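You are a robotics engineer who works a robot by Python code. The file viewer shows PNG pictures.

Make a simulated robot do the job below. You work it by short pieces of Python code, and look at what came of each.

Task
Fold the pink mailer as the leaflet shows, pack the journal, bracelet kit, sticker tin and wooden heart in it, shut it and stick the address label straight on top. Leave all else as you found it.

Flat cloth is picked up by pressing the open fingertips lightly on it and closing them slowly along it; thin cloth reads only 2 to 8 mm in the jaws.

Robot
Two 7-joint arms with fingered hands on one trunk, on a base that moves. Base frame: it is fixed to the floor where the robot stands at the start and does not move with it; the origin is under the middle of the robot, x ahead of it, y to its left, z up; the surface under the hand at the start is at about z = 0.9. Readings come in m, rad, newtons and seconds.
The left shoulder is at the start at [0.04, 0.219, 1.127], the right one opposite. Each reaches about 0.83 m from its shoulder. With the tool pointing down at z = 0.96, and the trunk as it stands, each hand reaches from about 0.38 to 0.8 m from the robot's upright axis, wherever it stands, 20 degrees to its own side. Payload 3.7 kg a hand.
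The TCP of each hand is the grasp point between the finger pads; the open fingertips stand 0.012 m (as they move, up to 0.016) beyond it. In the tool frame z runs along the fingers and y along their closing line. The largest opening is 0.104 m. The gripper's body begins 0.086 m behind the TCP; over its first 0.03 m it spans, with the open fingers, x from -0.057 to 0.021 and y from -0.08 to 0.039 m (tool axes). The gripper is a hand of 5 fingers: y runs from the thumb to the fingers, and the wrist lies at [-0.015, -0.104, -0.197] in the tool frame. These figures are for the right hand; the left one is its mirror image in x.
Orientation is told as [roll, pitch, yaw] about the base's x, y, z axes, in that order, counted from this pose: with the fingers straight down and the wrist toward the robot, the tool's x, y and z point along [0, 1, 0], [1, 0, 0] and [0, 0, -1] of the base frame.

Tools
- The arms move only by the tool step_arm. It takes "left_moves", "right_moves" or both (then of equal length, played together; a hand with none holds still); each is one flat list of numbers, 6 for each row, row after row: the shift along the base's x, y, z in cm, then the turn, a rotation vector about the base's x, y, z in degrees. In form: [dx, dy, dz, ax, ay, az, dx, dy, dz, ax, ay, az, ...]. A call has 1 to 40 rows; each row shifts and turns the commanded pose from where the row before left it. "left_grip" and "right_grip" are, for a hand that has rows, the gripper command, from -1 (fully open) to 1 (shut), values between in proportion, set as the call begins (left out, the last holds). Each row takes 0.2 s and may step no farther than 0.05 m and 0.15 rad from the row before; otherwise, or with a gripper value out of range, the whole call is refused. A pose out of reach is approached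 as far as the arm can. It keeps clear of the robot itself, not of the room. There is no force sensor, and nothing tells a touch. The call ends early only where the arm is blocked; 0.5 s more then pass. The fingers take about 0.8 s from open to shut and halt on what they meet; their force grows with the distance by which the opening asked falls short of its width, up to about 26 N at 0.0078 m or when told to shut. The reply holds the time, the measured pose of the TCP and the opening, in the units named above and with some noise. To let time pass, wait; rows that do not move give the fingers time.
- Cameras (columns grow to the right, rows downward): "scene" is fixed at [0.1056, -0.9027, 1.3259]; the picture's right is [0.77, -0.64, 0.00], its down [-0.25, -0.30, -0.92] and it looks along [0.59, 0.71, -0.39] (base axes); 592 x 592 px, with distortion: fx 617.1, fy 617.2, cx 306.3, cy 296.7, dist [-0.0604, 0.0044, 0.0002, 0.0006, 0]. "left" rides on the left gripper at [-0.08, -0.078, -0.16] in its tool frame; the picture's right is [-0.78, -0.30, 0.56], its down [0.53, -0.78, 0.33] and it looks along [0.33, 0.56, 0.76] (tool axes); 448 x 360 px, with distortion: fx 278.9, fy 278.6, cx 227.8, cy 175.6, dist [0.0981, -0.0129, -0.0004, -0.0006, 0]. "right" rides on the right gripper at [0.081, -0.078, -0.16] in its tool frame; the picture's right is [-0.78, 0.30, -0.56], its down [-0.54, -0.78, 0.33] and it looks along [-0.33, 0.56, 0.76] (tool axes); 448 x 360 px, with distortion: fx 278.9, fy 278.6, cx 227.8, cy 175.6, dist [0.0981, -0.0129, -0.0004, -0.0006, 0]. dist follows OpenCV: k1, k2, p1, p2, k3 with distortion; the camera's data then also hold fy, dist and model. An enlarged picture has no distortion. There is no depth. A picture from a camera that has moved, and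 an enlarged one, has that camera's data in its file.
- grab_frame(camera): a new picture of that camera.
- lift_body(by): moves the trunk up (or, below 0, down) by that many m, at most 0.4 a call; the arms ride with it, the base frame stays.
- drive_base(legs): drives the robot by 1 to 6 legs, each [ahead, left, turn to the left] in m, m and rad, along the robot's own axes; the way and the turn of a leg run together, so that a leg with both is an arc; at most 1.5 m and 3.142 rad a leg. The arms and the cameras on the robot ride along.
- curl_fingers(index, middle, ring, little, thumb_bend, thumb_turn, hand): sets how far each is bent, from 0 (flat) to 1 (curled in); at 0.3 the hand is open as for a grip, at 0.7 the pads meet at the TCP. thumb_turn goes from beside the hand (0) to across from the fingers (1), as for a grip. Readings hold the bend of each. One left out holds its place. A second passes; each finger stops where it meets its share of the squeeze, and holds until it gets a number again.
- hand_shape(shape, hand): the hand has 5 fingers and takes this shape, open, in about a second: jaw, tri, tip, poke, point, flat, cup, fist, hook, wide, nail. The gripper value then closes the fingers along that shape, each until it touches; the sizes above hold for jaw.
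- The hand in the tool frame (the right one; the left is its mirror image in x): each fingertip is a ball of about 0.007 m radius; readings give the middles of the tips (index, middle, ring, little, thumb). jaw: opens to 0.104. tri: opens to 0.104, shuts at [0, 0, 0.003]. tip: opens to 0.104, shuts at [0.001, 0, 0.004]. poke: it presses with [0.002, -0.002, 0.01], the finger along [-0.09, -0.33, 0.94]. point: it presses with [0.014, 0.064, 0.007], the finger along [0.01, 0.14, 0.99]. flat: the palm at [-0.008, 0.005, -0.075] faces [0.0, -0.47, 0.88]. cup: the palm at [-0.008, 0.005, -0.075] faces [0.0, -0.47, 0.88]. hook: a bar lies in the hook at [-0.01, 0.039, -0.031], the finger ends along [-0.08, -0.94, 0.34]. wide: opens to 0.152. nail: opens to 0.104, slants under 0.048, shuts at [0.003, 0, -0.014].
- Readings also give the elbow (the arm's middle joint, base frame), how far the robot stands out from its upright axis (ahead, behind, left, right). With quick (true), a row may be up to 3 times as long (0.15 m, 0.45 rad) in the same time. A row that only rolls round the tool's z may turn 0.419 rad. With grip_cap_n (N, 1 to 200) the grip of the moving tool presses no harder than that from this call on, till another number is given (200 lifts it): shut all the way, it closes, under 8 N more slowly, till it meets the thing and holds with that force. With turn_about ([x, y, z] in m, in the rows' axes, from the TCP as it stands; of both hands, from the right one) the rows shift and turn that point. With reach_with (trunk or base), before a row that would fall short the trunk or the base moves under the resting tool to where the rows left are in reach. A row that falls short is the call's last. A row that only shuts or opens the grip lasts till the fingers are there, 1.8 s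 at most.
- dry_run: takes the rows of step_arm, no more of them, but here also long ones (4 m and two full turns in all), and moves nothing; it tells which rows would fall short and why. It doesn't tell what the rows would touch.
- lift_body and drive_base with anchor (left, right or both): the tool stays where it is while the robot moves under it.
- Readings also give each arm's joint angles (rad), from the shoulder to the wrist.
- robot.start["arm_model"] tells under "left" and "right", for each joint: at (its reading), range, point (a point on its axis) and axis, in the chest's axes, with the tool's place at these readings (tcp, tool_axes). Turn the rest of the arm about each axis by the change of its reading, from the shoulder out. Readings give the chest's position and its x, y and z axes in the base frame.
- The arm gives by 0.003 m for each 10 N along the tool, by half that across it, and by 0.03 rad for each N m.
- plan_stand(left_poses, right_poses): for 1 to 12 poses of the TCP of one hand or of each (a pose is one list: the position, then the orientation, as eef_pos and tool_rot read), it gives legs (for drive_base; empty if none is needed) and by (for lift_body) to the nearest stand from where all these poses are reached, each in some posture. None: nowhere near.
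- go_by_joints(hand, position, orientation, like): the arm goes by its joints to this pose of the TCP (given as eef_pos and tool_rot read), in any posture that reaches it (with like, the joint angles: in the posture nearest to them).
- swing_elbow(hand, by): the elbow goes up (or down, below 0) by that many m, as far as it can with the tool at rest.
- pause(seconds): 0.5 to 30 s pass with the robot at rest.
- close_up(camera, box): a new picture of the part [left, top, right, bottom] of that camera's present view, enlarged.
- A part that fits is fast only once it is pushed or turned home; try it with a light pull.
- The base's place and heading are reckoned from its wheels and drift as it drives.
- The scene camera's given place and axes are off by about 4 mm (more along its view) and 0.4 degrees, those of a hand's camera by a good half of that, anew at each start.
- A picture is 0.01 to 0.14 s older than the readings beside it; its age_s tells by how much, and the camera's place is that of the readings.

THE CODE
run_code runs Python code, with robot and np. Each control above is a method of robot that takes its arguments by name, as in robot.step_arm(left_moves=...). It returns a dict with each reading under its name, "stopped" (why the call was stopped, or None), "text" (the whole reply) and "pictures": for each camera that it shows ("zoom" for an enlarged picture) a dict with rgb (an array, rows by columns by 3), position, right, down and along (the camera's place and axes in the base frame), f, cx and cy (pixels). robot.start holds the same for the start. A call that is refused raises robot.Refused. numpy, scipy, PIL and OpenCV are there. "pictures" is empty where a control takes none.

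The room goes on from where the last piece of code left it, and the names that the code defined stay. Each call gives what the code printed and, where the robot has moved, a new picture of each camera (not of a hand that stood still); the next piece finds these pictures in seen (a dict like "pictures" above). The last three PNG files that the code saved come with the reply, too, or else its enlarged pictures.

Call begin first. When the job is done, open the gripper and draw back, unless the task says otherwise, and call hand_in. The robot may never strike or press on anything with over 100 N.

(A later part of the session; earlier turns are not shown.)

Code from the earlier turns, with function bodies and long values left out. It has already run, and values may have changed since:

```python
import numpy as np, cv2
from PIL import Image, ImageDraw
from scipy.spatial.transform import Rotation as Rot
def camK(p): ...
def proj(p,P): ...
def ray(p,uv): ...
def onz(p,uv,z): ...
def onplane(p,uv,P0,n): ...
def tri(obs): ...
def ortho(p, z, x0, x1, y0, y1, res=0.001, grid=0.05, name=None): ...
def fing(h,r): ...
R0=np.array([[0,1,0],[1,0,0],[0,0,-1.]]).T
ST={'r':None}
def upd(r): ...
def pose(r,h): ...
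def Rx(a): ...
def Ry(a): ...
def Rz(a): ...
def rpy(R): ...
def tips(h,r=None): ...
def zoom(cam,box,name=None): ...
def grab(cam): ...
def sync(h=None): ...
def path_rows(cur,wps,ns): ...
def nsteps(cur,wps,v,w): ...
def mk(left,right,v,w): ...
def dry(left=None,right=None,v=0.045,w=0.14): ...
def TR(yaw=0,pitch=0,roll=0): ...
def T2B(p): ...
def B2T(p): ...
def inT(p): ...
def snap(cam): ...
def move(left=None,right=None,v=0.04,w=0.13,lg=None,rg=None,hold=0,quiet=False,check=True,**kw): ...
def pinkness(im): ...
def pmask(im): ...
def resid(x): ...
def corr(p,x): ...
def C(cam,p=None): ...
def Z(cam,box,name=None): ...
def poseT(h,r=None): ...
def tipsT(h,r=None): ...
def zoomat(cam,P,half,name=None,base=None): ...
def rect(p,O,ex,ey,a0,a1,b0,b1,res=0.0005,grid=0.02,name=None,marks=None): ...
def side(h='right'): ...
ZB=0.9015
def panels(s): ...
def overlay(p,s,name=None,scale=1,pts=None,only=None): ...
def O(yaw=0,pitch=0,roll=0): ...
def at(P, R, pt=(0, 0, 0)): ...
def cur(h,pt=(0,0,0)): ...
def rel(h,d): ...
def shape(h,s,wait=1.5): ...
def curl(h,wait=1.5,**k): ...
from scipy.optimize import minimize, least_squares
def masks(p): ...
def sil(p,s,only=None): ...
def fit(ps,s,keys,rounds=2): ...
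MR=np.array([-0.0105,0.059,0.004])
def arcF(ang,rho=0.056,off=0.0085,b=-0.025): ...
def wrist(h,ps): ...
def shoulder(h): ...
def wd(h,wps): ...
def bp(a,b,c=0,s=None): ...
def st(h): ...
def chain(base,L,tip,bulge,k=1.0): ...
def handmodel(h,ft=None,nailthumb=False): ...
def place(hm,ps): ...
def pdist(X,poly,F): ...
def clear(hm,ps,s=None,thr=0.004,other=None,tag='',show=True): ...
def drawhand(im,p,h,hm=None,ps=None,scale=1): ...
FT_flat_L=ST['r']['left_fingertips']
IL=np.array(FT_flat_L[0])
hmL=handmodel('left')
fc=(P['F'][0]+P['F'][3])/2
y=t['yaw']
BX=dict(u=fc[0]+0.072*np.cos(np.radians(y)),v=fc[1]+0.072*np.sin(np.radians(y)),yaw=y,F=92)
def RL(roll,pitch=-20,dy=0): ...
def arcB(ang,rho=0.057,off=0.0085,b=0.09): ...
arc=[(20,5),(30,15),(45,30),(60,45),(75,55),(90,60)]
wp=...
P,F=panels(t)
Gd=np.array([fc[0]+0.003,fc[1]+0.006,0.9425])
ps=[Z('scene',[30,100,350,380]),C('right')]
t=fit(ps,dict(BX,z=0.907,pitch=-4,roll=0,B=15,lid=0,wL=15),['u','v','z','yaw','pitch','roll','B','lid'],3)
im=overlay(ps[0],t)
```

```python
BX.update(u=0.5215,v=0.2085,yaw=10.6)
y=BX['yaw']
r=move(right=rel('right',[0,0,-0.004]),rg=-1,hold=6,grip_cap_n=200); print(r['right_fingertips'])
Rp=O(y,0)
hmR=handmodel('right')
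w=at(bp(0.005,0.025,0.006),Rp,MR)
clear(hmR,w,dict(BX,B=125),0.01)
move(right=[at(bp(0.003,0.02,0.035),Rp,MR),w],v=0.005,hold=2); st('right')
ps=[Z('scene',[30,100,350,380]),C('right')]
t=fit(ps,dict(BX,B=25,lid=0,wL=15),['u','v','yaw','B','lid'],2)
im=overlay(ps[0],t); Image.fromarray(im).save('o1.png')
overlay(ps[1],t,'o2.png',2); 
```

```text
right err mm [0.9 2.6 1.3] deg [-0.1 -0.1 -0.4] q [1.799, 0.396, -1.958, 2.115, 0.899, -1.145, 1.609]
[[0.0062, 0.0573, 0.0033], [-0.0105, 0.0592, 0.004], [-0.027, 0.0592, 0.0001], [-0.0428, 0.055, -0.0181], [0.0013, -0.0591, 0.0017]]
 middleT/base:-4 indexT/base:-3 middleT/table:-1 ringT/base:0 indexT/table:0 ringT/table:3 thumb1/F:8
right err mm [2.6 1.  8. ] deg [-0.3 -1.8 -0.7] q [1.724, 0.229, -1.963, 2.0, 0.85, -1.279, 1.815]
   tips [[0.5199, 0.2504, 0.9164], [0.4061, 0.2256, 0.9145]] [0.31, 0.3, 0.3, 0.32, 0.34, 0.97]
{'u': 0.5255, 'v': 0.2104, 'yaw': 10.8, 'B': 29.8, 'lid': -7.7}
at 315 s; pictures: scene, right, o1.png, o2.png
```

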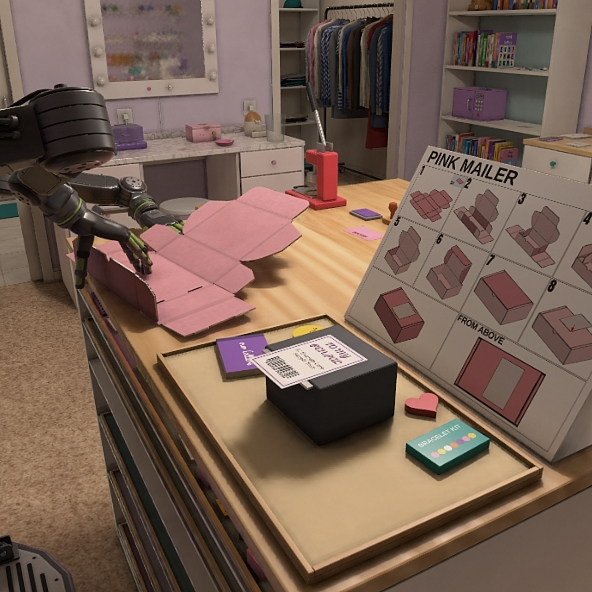

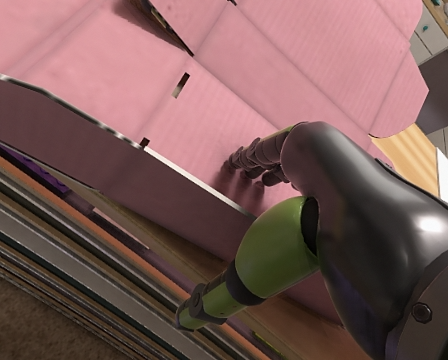

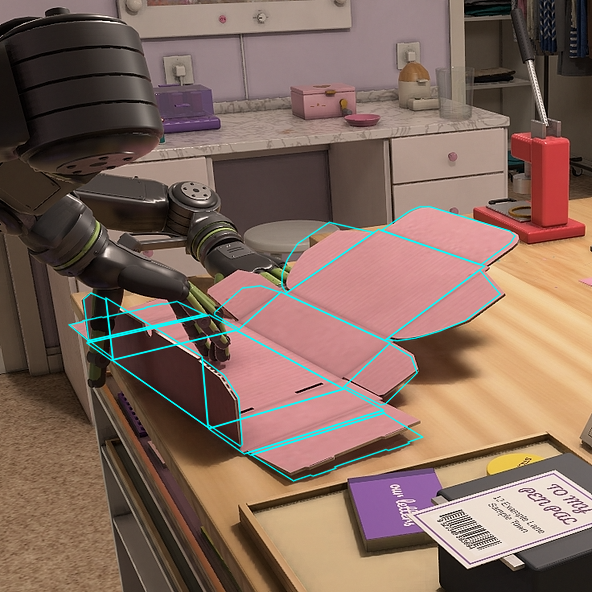

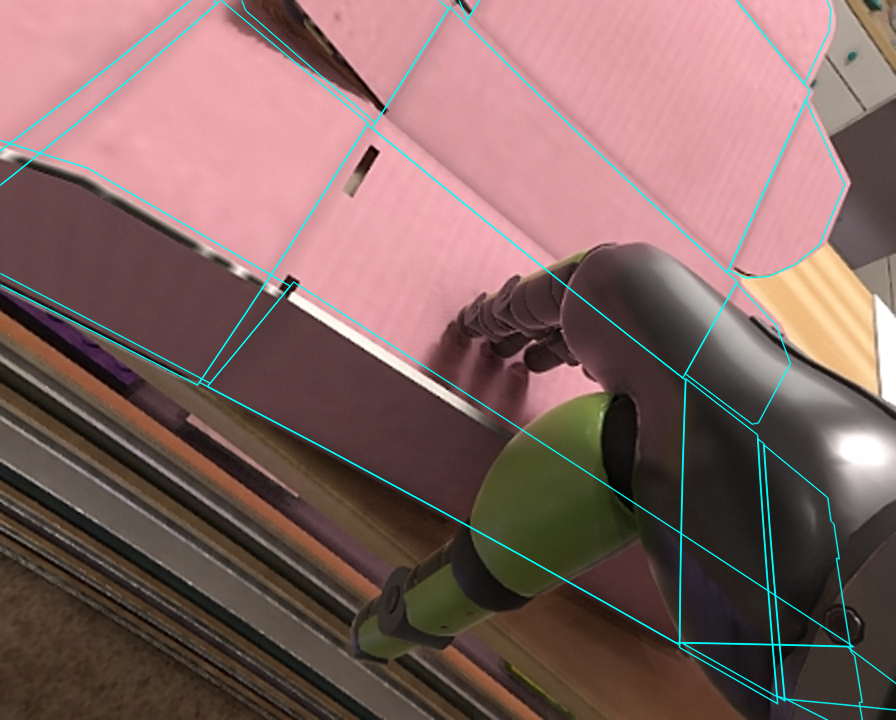

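```python
BX.update(u=0.5235,v=0.209,yaw=10.8)
move(right=at(bp(0.015,0.03,0.001),Rp,MR),v=0.002,hold=2); st('right'); st('left')
move(left=[at(arcB(a,0.056,b=0.092),RL(ro,-28),IL) for a,ro in [(35,12),(40,18),(45,24),(50,30),(55,35),(60,40)]],v=0.004,w=0.06,hold=2); st('right'); st('left')
ps=[Z('scene',[30,80,350,380]),C('right')]
t=fit(ps,dict(BX,B=60,lid=0,wL=15,z=ZB,pitch=0),['u','v','yaw','B','lid'],2)
im=overlay(ps[0],t); Image.fromarray(im).save('o1.png')
overlay(ps[1],t,'o2.png',2); 
```

```text
right err mm [ 2.4 -0.4  9.3] deg [-0.  -1.8 -0.4] q [1.71, 0.211, -1.962, 1.95, 0.846, -1.258, 1.791]
   tips [[0.5305, 0.2565, 0.9127], [0.4167, 0.2312, 0.9108]] [0.31, 0.3, 0.3, 0.3, 0.34, 0.97]
   tips [[0.6269, 0.327, 0.9127], [0.5895, 0.3644, 0.9152]] [0.01, 0.0, 0.0, 0.0, 0.32, 0.0]
left err mm [-0.2 -1.4  0.2] deg [ 0.2 -0.3  0.5] q [0.906, 0.801, -1.011, 1.222, 2.344, -0.778, -2.14]
   tips [[0.5309, 0.2588, 0.911], [0.4168, 0.2316, 0.9093]] [0.31, 0.31, 0.3, 0.3, 0.34, 0.97]
   tips [[0.6144, 0.3181, 0.9442], [0.5831, 0.3587, 0.9259]] [0.0, 0.0, 0.0, 0.0, 0.7, 0.0]
{'u': 0.525, 'v': 0.2105, 'yaw': 11.3, 'B': 67.3, 'lid': -5.1}
at 325 s; pictures: scene, right, left, o1.png, o2.png
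```

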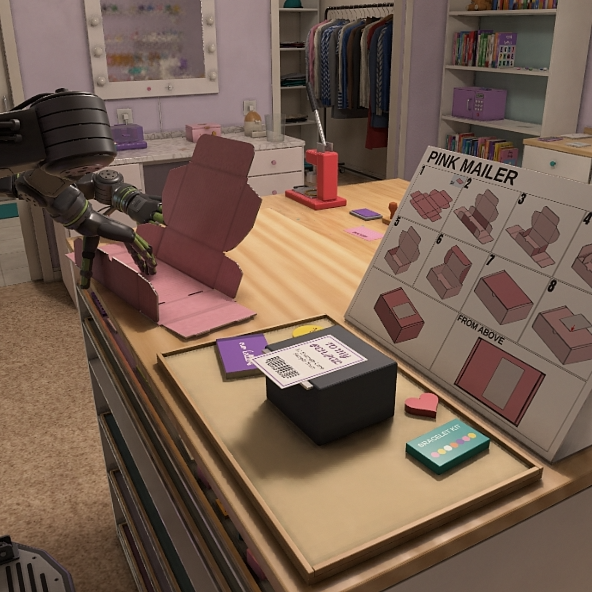

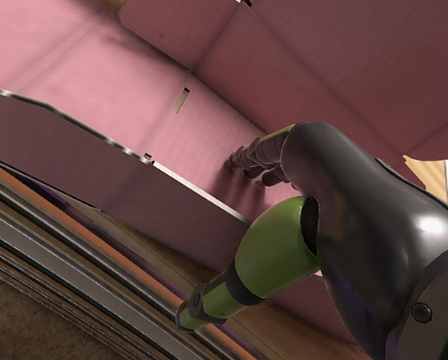

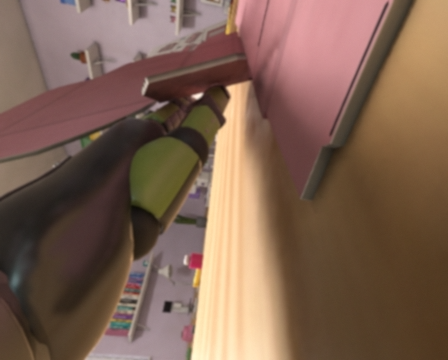

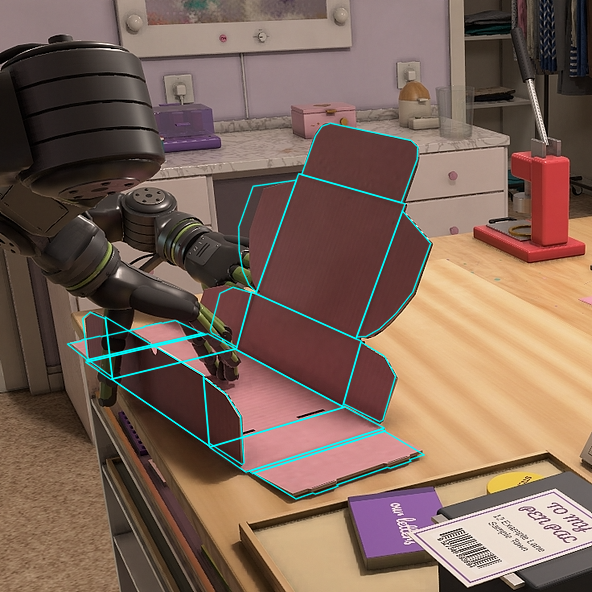

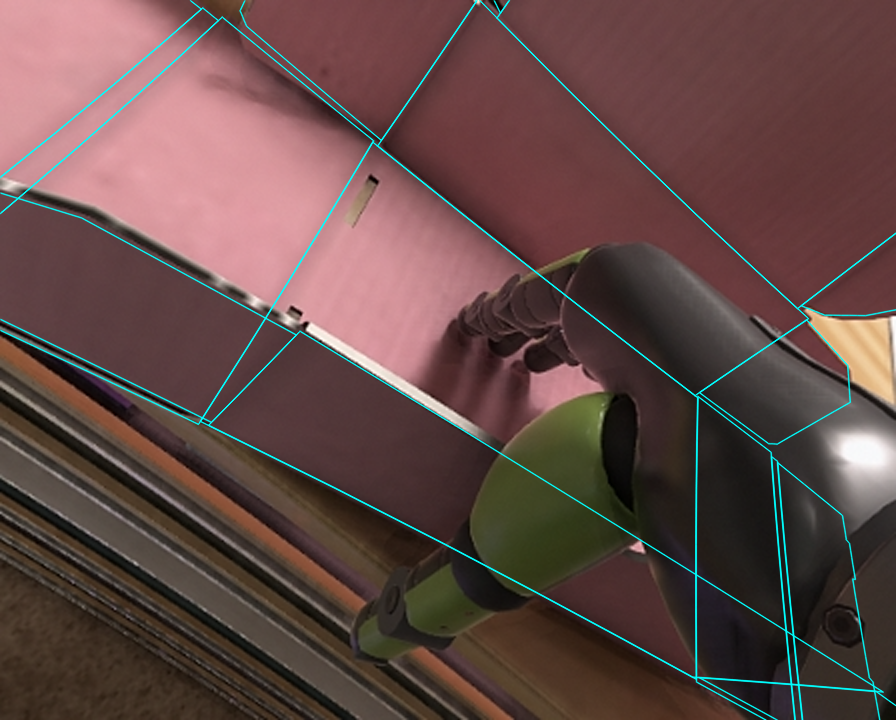

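```python
BX.update(u=0.525,v=0.2105,yaw=11.3,lid=-3)
print(cur('left',IL)[0],tipsT('left')[0])
def RL2(roll,pitch,dy): return Rz(BX['yaw']+dy)@Ry(-roll)@O(-90,pitch)
hmR=handmodel('right'); psR=pose(ST['r'],'right')
for a,ro,pi,dy in [(67,40,-28,0),(75,40,-25,-8),(85,40,-22,-15),(95,40,-18,-18),(105,40,-14,-20),(115,40,-10,-20),(125,40,-6,-20)]:
    w=at(arcB(a,0.056,b=0.088),RL2(ro,pi,dy),IL); clear(hmL,w,dict(BX,B=a),0.008,other=(hmR,psR),tag=str(a)); wd('left',w)
clear(hmR,psR,dict(BX,B=125,lid=3),0.01)
```

```text
[0.61172047 0.31948791 0.94574742] [0.61441505 0.31810981 0.94419476]
67 thumb2/eBL:-9 index1/eBL:-9 thumbT/eBL:-9 index2/eBL:-6 thumb1/eBL:-4 middle1/wL:-3 middle2/wL:-3 index2/B:-3 indexT/B:-2
  wrist [0.542 0.567 1.009] d 0.519
75 thumbT/eBL:-8 thumb2/eBL:-5 index1/eBL:-2 index2/eBL:-1 index2/B:-1 indexT/B:-1 indexT/eBL:2 thumb1/eBL:2 middle1/wL:3
  wrist [0.562 0.568 1.023] d 0.533
85 thumbT/eBL:-8 thumb2/eBL:-1 indexT/B:0 index2/B:1 index2/eBL:2 index1/eBL:3 indexT/eBL:4 index2/lid:4 indexT/lid:4
  wrist [0.576 0.566 1.036] d 0.541
95 thumbT/eBL:-8 thumb2/eBL:-1 indexT/B:0 index2/B:2 index2/eBL:3 indexT/eBL:4 index2/lid:5 indexT/lid:5 index1/eBL:5
  wrist [0.568 0.56  1.051] d 0.528
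105 thumbT/eBL:-8 thumb2/eBL:-2 indexT/B:0 index2/B:3 index2/eBL:4 index2/lid:5 indexT/lid:5 indexT/eBL:5 index2/wL:6
  wrist [0.555 0.552 1.064] d 0.511
115 thumbT/eBL:-8 thumb2/eBL:-3 indexT/B:0 index2/B:3 index2/eBL:4 index2/lid:5 indexT/lid:5 indexT/eBL:5 index2/wL:6
  wrist [0.534 0.543 1.074] d 0.487
125 thumbT/eBL:-8 thumb2/eBL:-2 indexT/B:0 index2/B:4 indexT/lid:5 index2/lid:5 index2/eBL:5 indexT/eBL:6 index2/wL:6
  wrist [0.513 0.533 1.083] d 0.463
 thumb1/F:0 middleT/base:1 indexT/base:1 middle1/lid:2 middle2/lid:2 palm/lid:4 ring1/lid:4 ring2/lid:4 middleT/table:4
at 325 s; pictures: none, as the robot has not moved
```

```python
ft=np.array(FT_flat_L); 
for th in [(-0.0346,0.0388,-0.0427),(-0.0251,0.0362,-0.0377),(-0.0107,0.0371,-0.0344)]:
    ft[4]=th; hm=handmodel('left',ft)
    for a,ro,pi,dy in [(75,30,-20,-10),(85,30,-18,-15),(105,30,-12,-20),(125,30,-6,-20)]:
        w=at(arcB(a,0.056,b=0.088),RL2(ro,pi,dy),IL); clear(hm,w,dict(BX,B=a),0.006,other=(hmR,psR),tag=str(a))
move(right=at(bp(0.007,0.03,0.001),Rp,MR),v=0.002,hold=1)
move(left=[at(arcB(a,0.056,b=0.088),RL2(ro,pi,dy),IL) for a,ro,pi,dy in [(68,36,-26,-5),(75,33,-22,-10),(80,30,-20,-14)]],v=0.004,w=0.05,hold=2); st('left'); st('right')
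```

```text
75 thumb2/eBL:-10 thumbT/eBL:-9 index2/eBL:-1 index1/eBL:-1 index2/B:-1 indexT/B:-1 indexT/eBL:2 index2/lid:2 indexT/lid:2
85 thumb2/eBL:-8 thumbT/eBL:-7 indexT/B:0 index2/B:1 index2/eBL:2 index2/lid:3 indexT/lid:3 index1/eBL:3 indexT/eBL:4
105 thumb2/eBL:-7 thumbT/eBL:-6 indexT/B:0 index2/B:3 index2/eBL:5 indexT/lid:5 index2/lid:5 indexT/eBL:6
125 thumbT/eBL:-5 thumb2/eBL:-2 indexT/B:0 index2/B:5 indexT/lid:6
75 index2/eBL:-1 index1/eBL:-1 index2/B:-1 thumb2/eBL:-1 indexT/B:-1 thumbT/eBL:0 indexT/eBL:2 index2/lid:2 indexT/lid:2
85 indexT/B:0 index2/B:1 index2/eBL:2 thumb2/eBL:2 thumbT/eBL:3 index2/lid:3 indexT/lid:3 index1/eBL:3 indexT/eBL:4
105 indexT/B:0 thumb2/eBL:1 thumbT/eBL:2 index2/B:3 index2/eBL:5 indexT/lid:5 index2/lid:5 indexT/eBL:6
125 thumb2/eBL:-2 thumbT/eBL:-1 indexT/B:0 index2/B:5 indexT/lid:6
75 index2/eBL:-1 index1/eBL:-1 index2/B:-1 indexT/B:-1 indexT/eBL:2 index2/lid:2 indexT/lid:2 index2/wL:3 indexT/wL:4
85 indexT/B:0 index2/B:1 index2/eBL:2 index2/lid:3 indexT/lid:3 index1/eBL:3 indexT/eBL:4 index2/wL:5 indexT/wL:5
105 indexT/B:0 index2/B:3 index2/eBL:5 indexT/lid:5 index2/lid:5 indexT/eBL:6
125 indexT/B:0 index2/B:5 indexT/lid:6
right err mm [4.9 1.7 6.4] deg [-0.2 -1.3 -0.7] q [1.707, 0.211, -1.96, 1.962, 0.85, -1.269, 1.799]
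left err mm [-2.8 -1.5 -0.8] deg [ 0.5 -0.4 -0. ] q [1.091, 0.744, -1.131, 1.098, 2.25, -1.045, -1.962]
   tips [[0.5926, 0.3142, 0.952], [0.5679, 0.3597, 0.9447]] [0.01, 0.0, 0.0, 0.0, 0.7, 0.0]
   tips [[0.5253, 0.2598, 0.9112], [0.4121, 0.2325, 0.9099]] [0.31, 0.31, 0.3, 0.3, 0.34, 0.97]
at 331 s; pictures: scene, right, left
```

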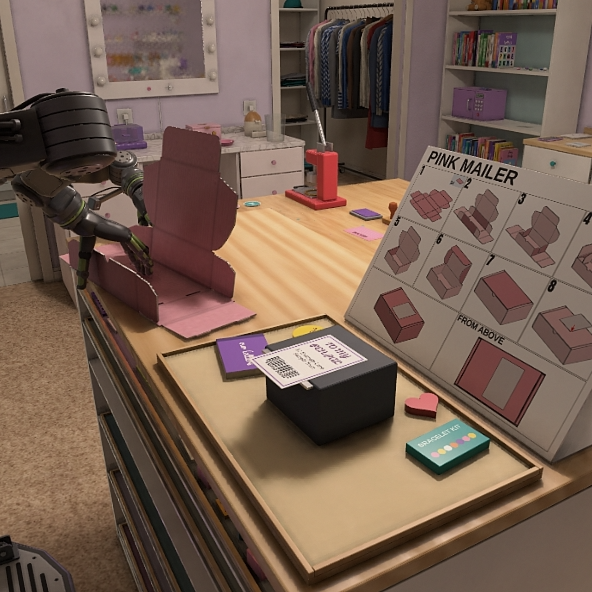

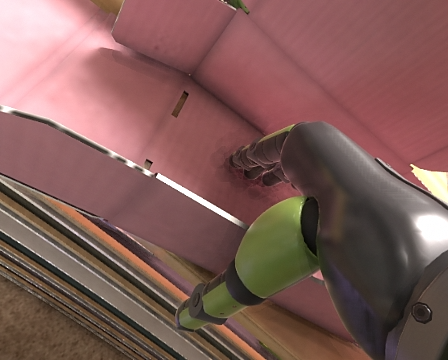

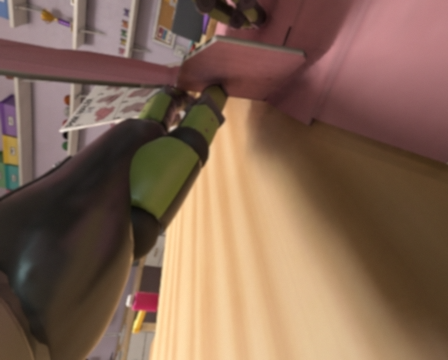

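```python
r=curl('left',thumb_bend=1.0,thumb_turn=1.0,wait=2); hmL=handmodel('left')
ps=[Z('scene',[30,80,350,380]),C('right')]
t=fit(ps,dict(BX,B=82,lid=0),['u','v','yaw','B','lid'],2); BX.update(u=t['u'],v=t['v'],yaw=t['yaw'])
move(left=[at(arcB(a,0.056,b=0.086),RL2(ro,pi,dy),IL) for a,ro,pi,dy in [(85,30,-18,-15),(90,30,-16,-16),(95,30,-15,-18),(100,30,-14,-19),(105,30,-12,-20),(110,30,-11,-20)]],v=0.004,w=0.05,hold=2); st('left'); st('right')
ps=[Z('scene',[30,80,350,380]),C('right')]
t=fit(ps,dict(BX,B=108,lid=0),['u','v','yaw','B','lid'],2)
im=overlay(ps[0],t); Image.fromarray(im).save('o1.png')
overlay(ps[1],t,'o2.png',2); 
```

```text
left [0.03, 0.0, 0.0, 0.0, 0.8, 0.02] [[-0.0118, 0.0911, -0.0195], [0.0105, 0.1062, -0.0186], [0.033, 0.0968, -0.0238], [0.0553, 0.0758, -0.0364], [-0.041, 0.0495, -0.0443]]
{'u': 0.5188, 'v': 0.209, 'yaw': 12.9, 'B': 72.3, 'lid': -5.5}
left err mm [-0.7 -0.6 -1.3] deg [-0.1 -0.1  0.6] q [1.161, 0.883, -1.25, 1.4, 2.122, -0.918, -1.745]
   tips [[0.5691, 0.311, 0.947], [0.5381, 0.366, 0.9455]] [0.06, 0.0, 0.0, 0.0, 1.0, 0.05]
   tips [[0.524, 0.2599, 0.9108], [0.4101, 0.2328, 0.9098]] [0.31, 0.3, 0.3, 0.3, 0.34, 0.97]
{'u': 0.513, 'v': 0.2108, 'yaw': 15.1, 'B': 91.7, 'lid': 2.3}
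at 342 s; pictures: scene, left, o1.png, o2.png
```

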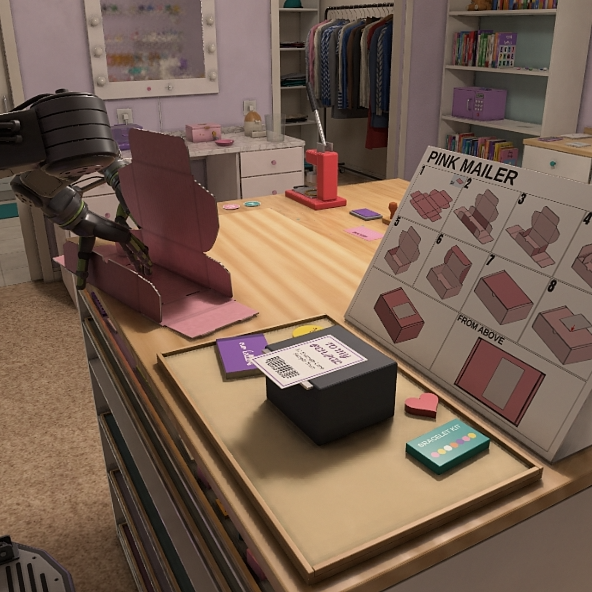

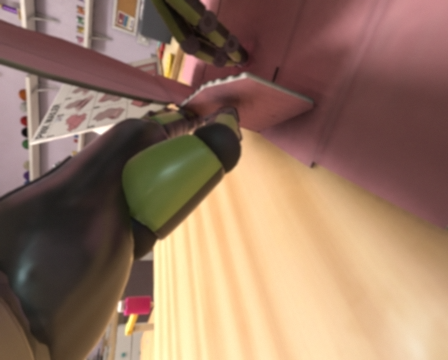

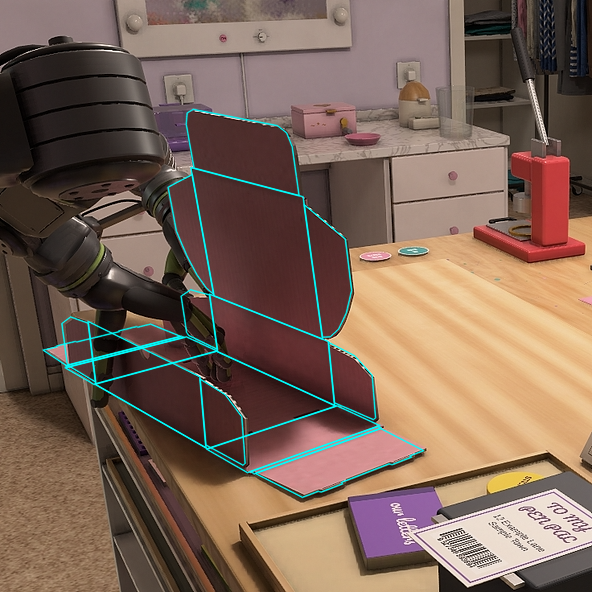

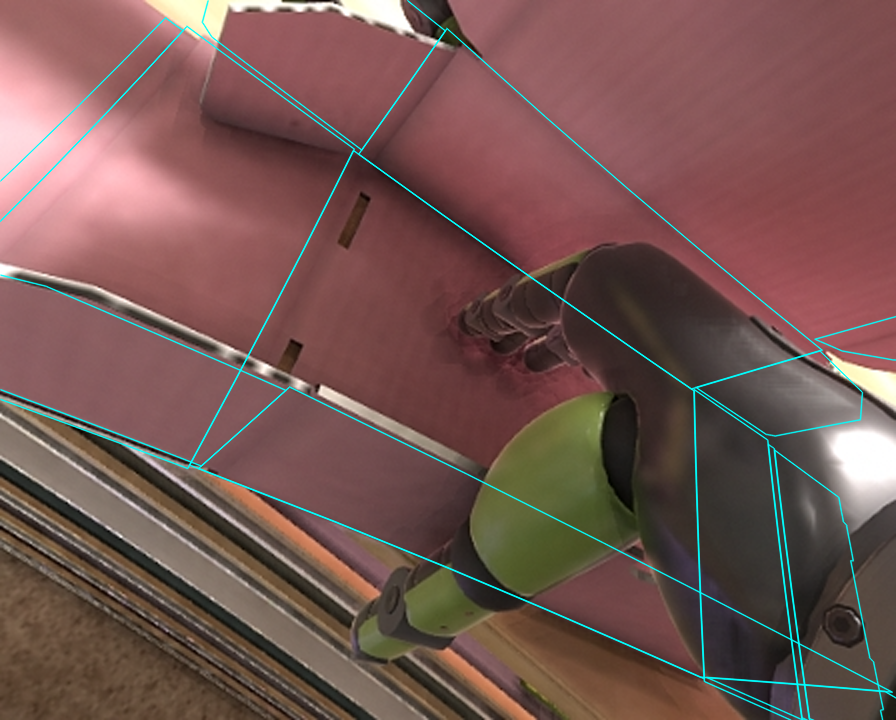

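```python
BX.update(u=t['u'],v=t['v'],yaw=t['yaw'],lid=0)
P0,Rl=cur('left',IL)
move(left=[at(arcB(a,0.056,b=0.086),RL2(30,-18,-15),IL) for a in (90,75,60,50)],v=0.006)
move(left=[at(bp(0.125,0.15,0.045),RL2(30,-20,-10),IL),at(bp(0.12,0.22,0.07),RL2(15,-15,0),IL)],v=0.012)
shape('left','poke',2); r=curl('left',index=0.0,wait=2); r=curl('left',index=0.0,wait=1); IL=np.array(r['left_fingertips'][0]); hmL=handmodel('left'); FT_pf_L=r['left_fingertips']
ps=[Z('scene',[30,80,350,380]),C('right'),C('left')]
BX=fit(ps,dict(BX,B=60,lid=-3,eBL=5),['u','v','yaw','B','lid'],2)
im=overlay(ps[0],BX); Image.fromarray(im).save('o1.png')
overlay(ps[1],BX,'o2.png',2); 
```

```text
left err mm [-3.2 -2.9 -1.1] deg [ 0.2 -0.2 -0.3] q [1.072, 0.777, -1.152, 1.134, 2.232, -0.972, -1.932]
left err mm [-3.7 -2.2 -0.8] deg [-0.  -0.4 -0.2] q [1.066, 1.127, -1.157, 1.304, 2.264, -1.03, -1.604]
left poke [0.7, 0.93, 0.95, 0.96, 1.0, 1.0] [[-0.0022, 0.0006, 0.0032], [0.0095, -0.0038, -0.0474], [0.0249, -0.0065, -0.0554], [0.0368, -0.0077, -0.0626], [-0.0059, -0.0032, -0.0409]]
left [0.38, 0.93, 0.95, 0.96, 1.0, 1.0] [[-0.0079, 0.0456, 0.007], [0.0095, -0.0038, -0.0474], [0.0249, -0.0065, -0.0554], [0.0368, -0.0077, -0.0626], [-0.0059, -0.0032, -0.0409]]
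left [0.12, 0.93, 0.95, 0.96, 1.0, 1.0] [[-0.0107, 0.0818, -0.0102], [0.0095, -0.0038, -0.0474], [0.0249, -0.0065, -0.0554], [0.0368, -0.0077, -0.0626], [-0.0059, -0.0032, -0.0409]]
{'u': 0.5155, 'v': 0.2086, 'yaw': 15.4, 'B': 69.0, 'lid': -5.4}
at 360 s; pictures: scene, left, o1.png, o2.png
```

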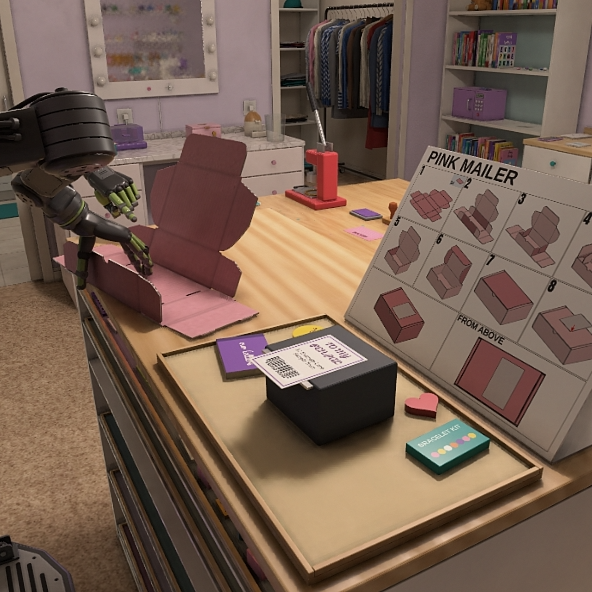

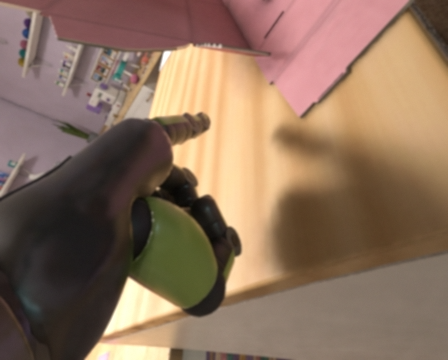

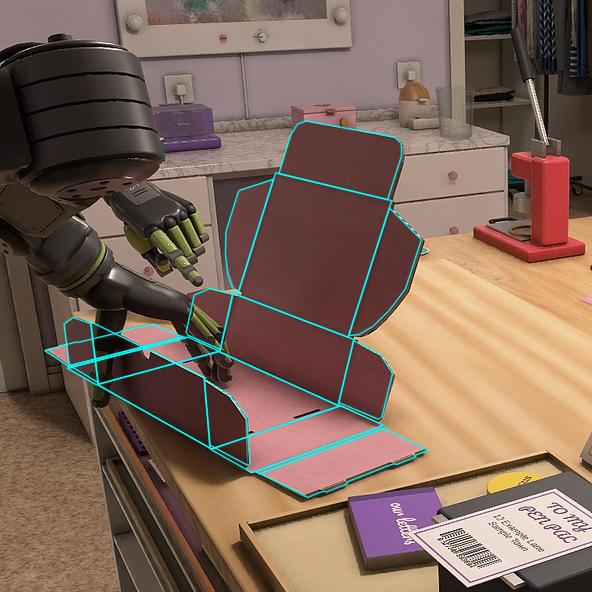

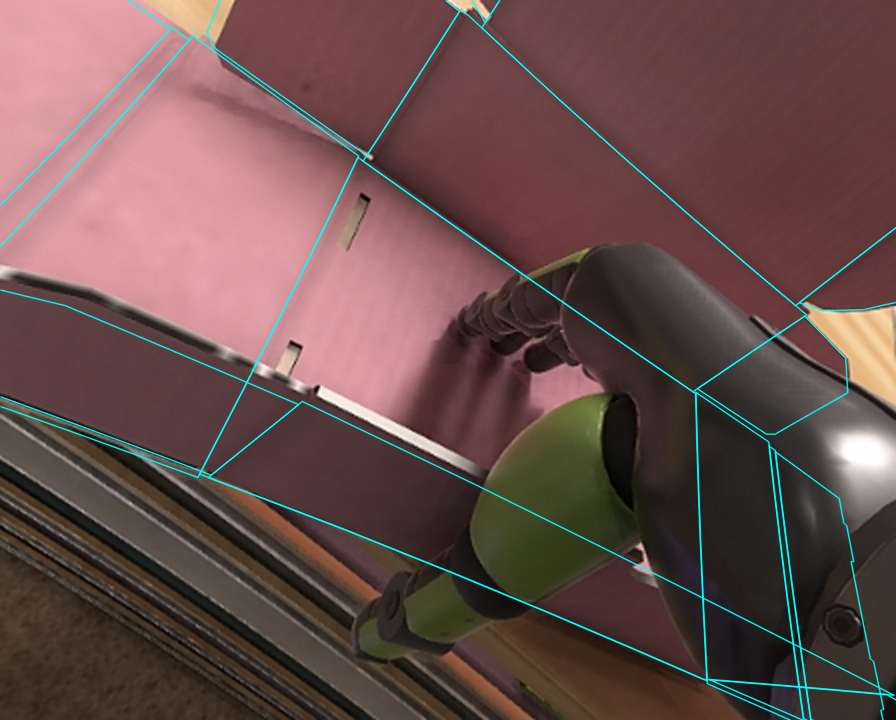

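```python
helpers12 = r'''
def curl(h,wait=1.0,tol=0.03,tries=4,**k):
    idx=dict(index=0,middle=1,ring=2,little=3,thumb_bend=4,thumb_turn=5)
    for i in range(tries):
        upd(robot.curl_fingers(hand=h,**k)); r=upd(robot.pause(seconds=wait))
        if all(abs(r[h+'_bend'][idx[n]]-v)<=tol for n,v in k.items() if not n.startswith('thumb')): break
    print(h,r[h+'_bend'],r[h+'_fingertips']); return r
def mind(hm,ps,s,skip=(),other=None,PF=None):
    X=place(hm,ps); N,_,Rr=hm; P,F=PF or panels(s); N=np.array(N)
    du=np.maximum(0,np.maximum(0.4335-X[:,0],X[:,1]-0.575)); dz=X[:,2]-0.8997
    d=np.where(dz>0,np.hypot(du,dz),np.where(du>0,du,dz))-Rr
    for n in P:
        e=pdist(X,P[n],F[n])-Rr
        for part,pan in skip:
            if pan in (n,'*'): e=np.where(N==part,1,e)
        d=np.minimum(d,e)
    if other is not None:
        Y=place(other[0],other[1]); d=np.minimum(d,(np.linalg.norm(X[:,None]-Y[None],axis=2)-Rr[:,None]-other[0][2][None]).min(1)-0.008)
    return d
def search(h,hm,pt,cases,R_init,skip=(),other=None,want=0.012,dmax=0.575,dmin=0.25,reg=0.002,iters=250):
    # one orientation for a list of (point, state) cases
    PFs=[panels(s) for P,s in cases]; sh=shoulder(h)
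    def cost(x):
        R=Rot.from_rotvec(x).as_matrix()@R_init; c=reg*np.dot(x,x)*100
        for (P,s),PF in zip(cases,PFs):
            ps=at(P,R,pt); d=mind(hm,ps,s,skip,other,PF); c+=np.sum(np.clip(want-d,0,None)**2)*1e4/len(cases)
            dd=np.linalg.norm(wrist(h,ps)-sh); c+=(max(0,dd-dmax)**2+max(0,dmin-dd)**2)*1e5
        return c
    o=minimize(cost,np.zeros(3),method='Nelder-Mead',options=dict(initial_simplex=np.vstack([np.zeros(3),np.eye(3)*0.2]),xatol=0.005,fatol=0.005,maxfev=iters))
    R=Rot.from_rotvec(o.x).as_matrix()@R_init
    print('cost %.2f'%o.fun,'ypr',np.round(Rot.from_matrix(R@R0.T).as_euler('ZYX',degrees=True))); return R
'''
open('helpers12.py','w').write(helpers12); exec(helpers12)
r=curl('left',index=0.0); IL=np.array(r['left_fingertips'][0]); hmL=handmodel('left'); FT_pf_L=r['left_fingertips']
y=BX['yaw']
move(right=rel('right',[0,0,0.018]),v=0.005)
Rp=O(y,0)
move(right=at(bp(-0.079,0.055,0.026),Rp),v=0.006,hold=1)
r=curl('right',thumb_bend=0.62); hmR=handmodel('right')
ps=[Z('scene',[30,80,350,380]),C('right'),C('left')]
BX=fit(ps,BX,['u','v','yaw','B','lid','F'],2); overlay(ps[1],BX,'o2.png',2)
psR=at(bp(-0.075,0.055,0.015),Rp); clear(hmR,psR,dict(BX,B=122),0.01)
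Rs={}
for a in (62,80,100,122):
    Rs[a]=search('left',hmL,IL,[(arcB(a,0.056,b=0.06),dict(BX,B=max(a,69)))],RL2(25,-18,-15),skip=[('indexT','*'),('index2','*')],other=(hmR,psR))
    w=at(arcB(a,0.056,b=0.06),Rs[a],IL); clear(hmL,w,dict(BX,B=max(a,69)),0.008,other=(hmR,psR)); wd('left',w)
```

```text
left [0.0, 0.93, 0.95, 0.96, 1.0, 1.0] [[-0.012, 0.0955, -0.0237], [0.0095, -0.0038, -0.0474], [0.0249, -0.0065, -0.0554], [0.0368, -0.0077, -0.0626], [-0.0059, -0.0032, -0.0409]]
right err mm [0.5 2.3 1.4] deg [-0.2  0.2 -0.3] q [1.726, 0.222, -1.932, 1.967, 0.908, -1.267, 1.763]
right err mm [ 2.4  3.1 -0.1] deg [-0.4 -0.1 -0. ] q [1.745, 0.234, -1.911, 2.107, 0.892, -1.309, 1.784]
right [0.31, 0.3, 0.3, 0.3, 0.53, 0.98] [[0.0062, 0.0573, 0.0033], [-0.0111, 0.0591, 0.0042], [-0.027, 0.0592, 0.0001], [-0.0438, 0.0572, -0.0186], [0.0045, -0.0188, 0.0051]]
{'u': 0.5143, 'v': 0.209, 'yaw': 15.5, 'B': 68.8, 'lid': -5.9, 'F': 88.8}
 middleT/base:1 indexT/base:2 middleT/table:4 ringT/base:5 indexT/table:5 ringT/table:8
cost 0.01 ypr [-108.  -17.   26.]
 indexT/B:7
  wrist [0.624 0.539 1.05 ] d 0.575
cost 0.02 ypr [-112.  -21.   28.]
 indexT/B:0 index2/B:4 indexT/lid:6 index2/lid:6
  wrist [0.621 0.54  1.039] d 0.575
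cost 0.00 ypr [-103.  -17.   24.]
 indexT/B:0 index2/B:5 indexT/lid:6 index2/lid:6
  wrist [0.579 0.529 1.063] d 0.527
cost 0.00 ypr [-98. -16.  26.]
 indexT/B:0 index2/B:4 indexT/lid:6 index2/lid:7
  wrist [0.528 0.523 1.06 ] d 0.478
at 370 s; pictures: scene, right, left, o2.png
```

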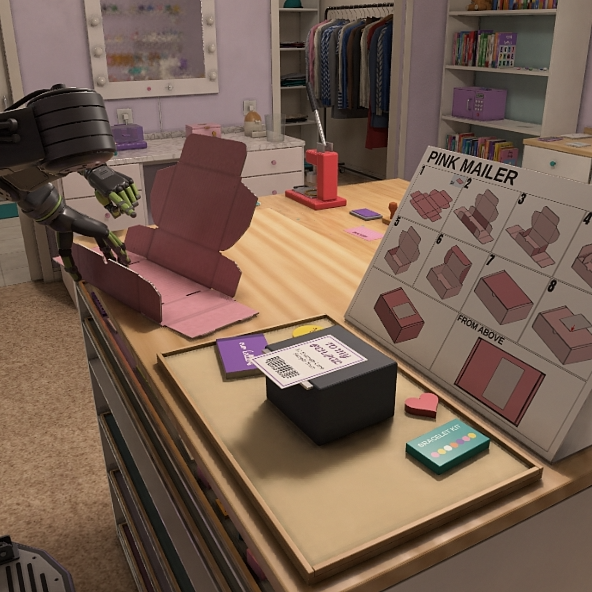

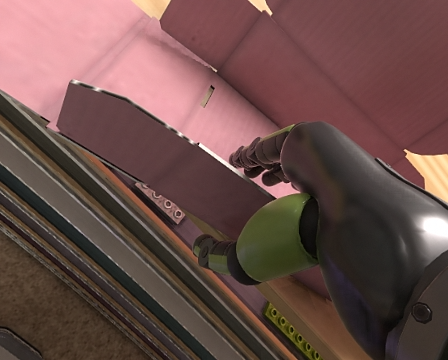

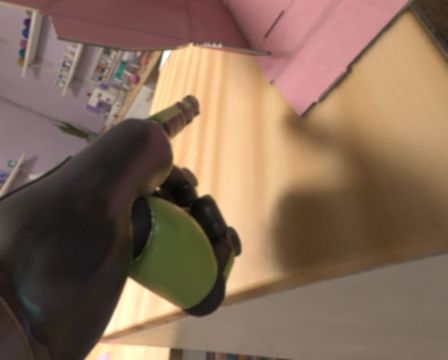

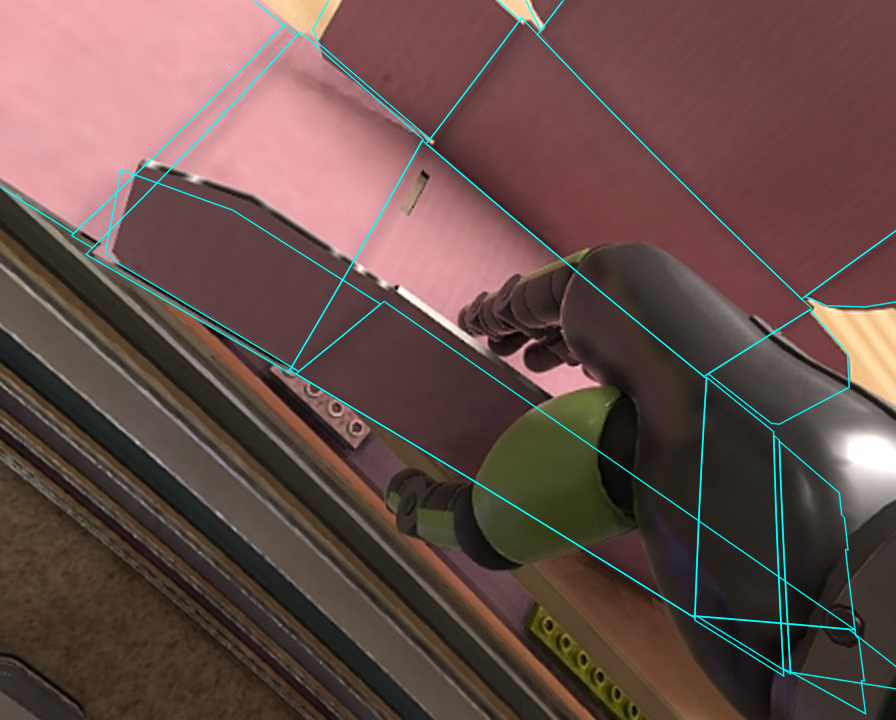

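```python
BX['F']=93
move(right=at(bp(-0.065,0.055,0.005),Rp),v=0.004,hold=1); st('right')
from scipy.spatial.transform import Slerp
def interpR(Rs):
    ks=sorted(Rs); sl=Slerp(ks,Rot.from_matrix(np.array([Rs[k] for k in ks])))
    return lambda a: sl(float(np.clip(a,ks[0],ks[-1]))).as_matrix()
Ri=interpR(Rs)
wp=[at(arcB(55,0.06,b=0.17)+[0,0,0.012],Rz(12)@Ri(62),IL),at(arcB(55,0.058,b=0.11)+[0,0,0.004],Rz(5)@Ri(62),IL),at(arcB(60,0.056,b=0.06),Ri(62),IL)]
for w in wp: clear(hmL,w,BX,0.008); wd('left',w)
move(left=wp,v=0.012)
move(left=[at(arcB(a,0.056,b=0.06),Ri(a),IL) for a in range(65,111,5)],v=0.004,w=0.05,hold=2); st('left'); st('right')
ps=[Z('scene',[30,80,350,380]),C('right'),C('left')]
t=fit(ps,dict(BX,B=105,lid=0),['u','v','yaw','B','lid'],2)
im=overlay(ps[0],t); Image.fromarray(im).save('o1.png')
overlay(ps[1],t,'o2.png',2); 
```

```text
right err mm [0.8 2.  7.3] deg [-0.2 -1.5 -0. ] q [1.728, 0.218, -1.948, 2.063, 0.84, -1.278, 1.792]
   tips [[0.4915, 0.2678, 0.9104], [0.4186, 0.246, 0.9067]] [0.31, 0.34, 0.3, 0.3, 0.46, 0.98]
 
  wrist [0.551 0.646 1.061] d 0.539
 
  wrist [0.596 0.59  1.051] d 0.562
 
  wrist [0.626 0.539 1.049] d 0.579
left err mm [-3.1 -2.8 -0.5] deg [ 0.4 -0.4 -0.1] q [1.173, 0.56, -1.127, 0.827, 2.196, -1.264, -1.988]
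left err mm [ 0.2 -0.   1.1] deg [-0.4  0.2  1.4] q [1.089, 0.815, -1.164, 1.349, 2.154, -0.967, -1.665]
   tips [[0.5616, 0.2836, 0.9583], [0.574, 0.3811, 0.9476]] [0.01, 0.93, 0.95, 0.96, 1.0, 1.0]
   tips [[0.4932, 0.2692, 0.9142], [0.4203, 0.2477, 0.9096]] [0.31, 0.34, 0.3, 0.3, 0.46, 0.98]
{'u': 0.514, 'v': 0.2084, 'yaw': 15.1, 'B': 107.9, 'lid': -1.2}
at 381 s; pictures: scene, right, left, o1.png, o2.png
```

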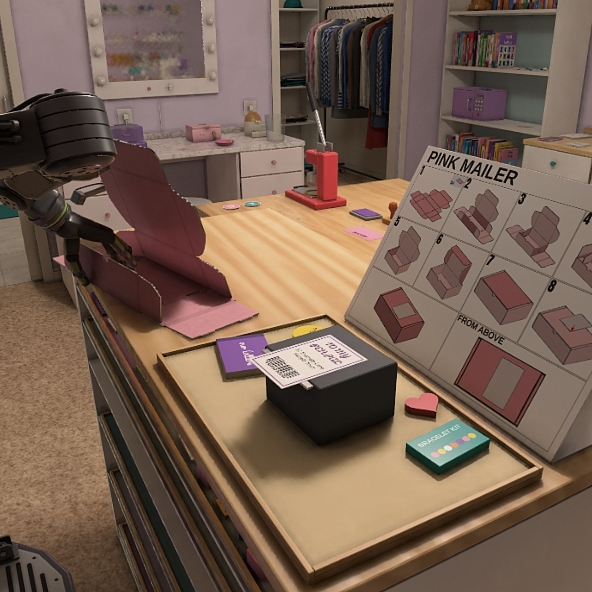

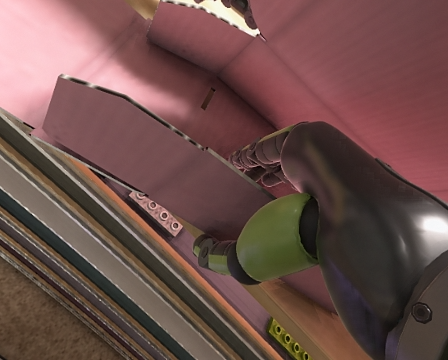

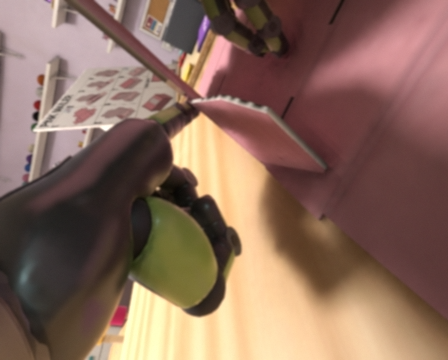

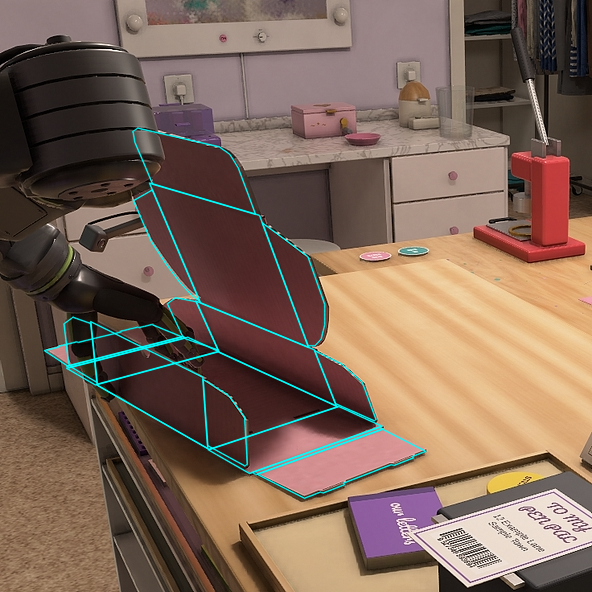

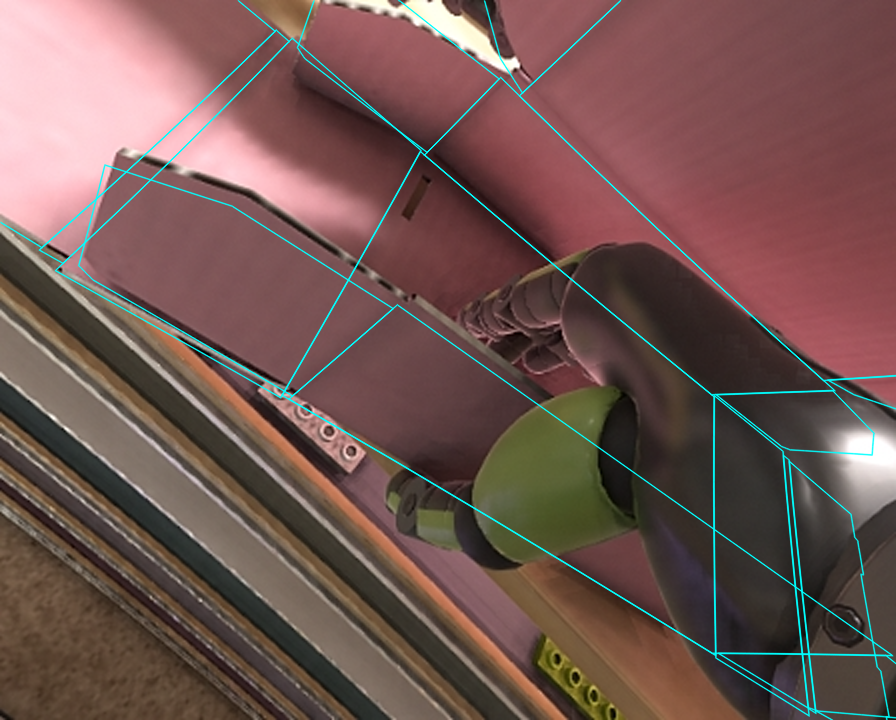

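```python
move(right=rel('right',[0,0,-0.003]),v=0.002)
move(left=[at(arcB(a,0.056,b=0.06),Ri(a),IL) for a in (114,118,121,123)],v=0.004,w=0.05,hold=3); st('left'); st('right')
ps=[Z('scene',[30,80,350,380])]
t=fit(ps,dict(BX,B=120,lid=0),['u','v','yaw','B','lid'],2); overlay(ps[0],t,'o1.png')
move(left=[at(arcB(a,0.056,b=0.06),Ri(a),IL) for a in (115,105,95,85,78)],v=0.005,hold=2)
ps=[Z('scene',[30,80,350,380]),C('right'),C('left')]
BX=fit(ps,dict(BX,B=92,lid=0),['u','v','yaw','B','lid'],2)
overlay(ps[0],BX,'o2.png'); overlay(ps[1],BX,'o3.png',2); 
```

```text
right err mm [ 3.   2.6 12. ] deg [ 0.1 -2.5 -0. ] q [1.714, 0.213, -1.958, 2.068, 0.801, -1.288, 1.813]
left err mm [0.3 0.8 2.1] deg [-0.6  0.3  1.9] q [1.072, 0.894, -1.203, 1.492, 2.128, -0.827, -1.587]
   tips [[0.555, 0.2815, 0.9569], [0.5566, 0.3795, 0.9453]] [0.01, 0.93, 0.95, 0.96, 1.0, 1.0]
   tips [[0.4935, 0.2682, 0.9141], [0.4207, 0.2465, 0.9087]] [0.31, 0.35, 0.3, 0.3, 0.46, 0.98]
{'u': 0.5138, 'v': 0.2114, 'yaw': 15.1, 'B': 115.7, 'lid': -11.7}
left err mm [-1.6 -1.3 -1.6] deg [ 0.2 -0.2  0.2] q [1.141, 0.564, -1.101, 0.834, 2.253, -1.293, -2.037]
{'u': 0.5142, 'v': 0.2125, 'yaw': 15.2, 'B': 85.2, 'lid': -1.0}
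at 388 s; pictures: scene, right, left, o1.png, o2.png, o3.png
```

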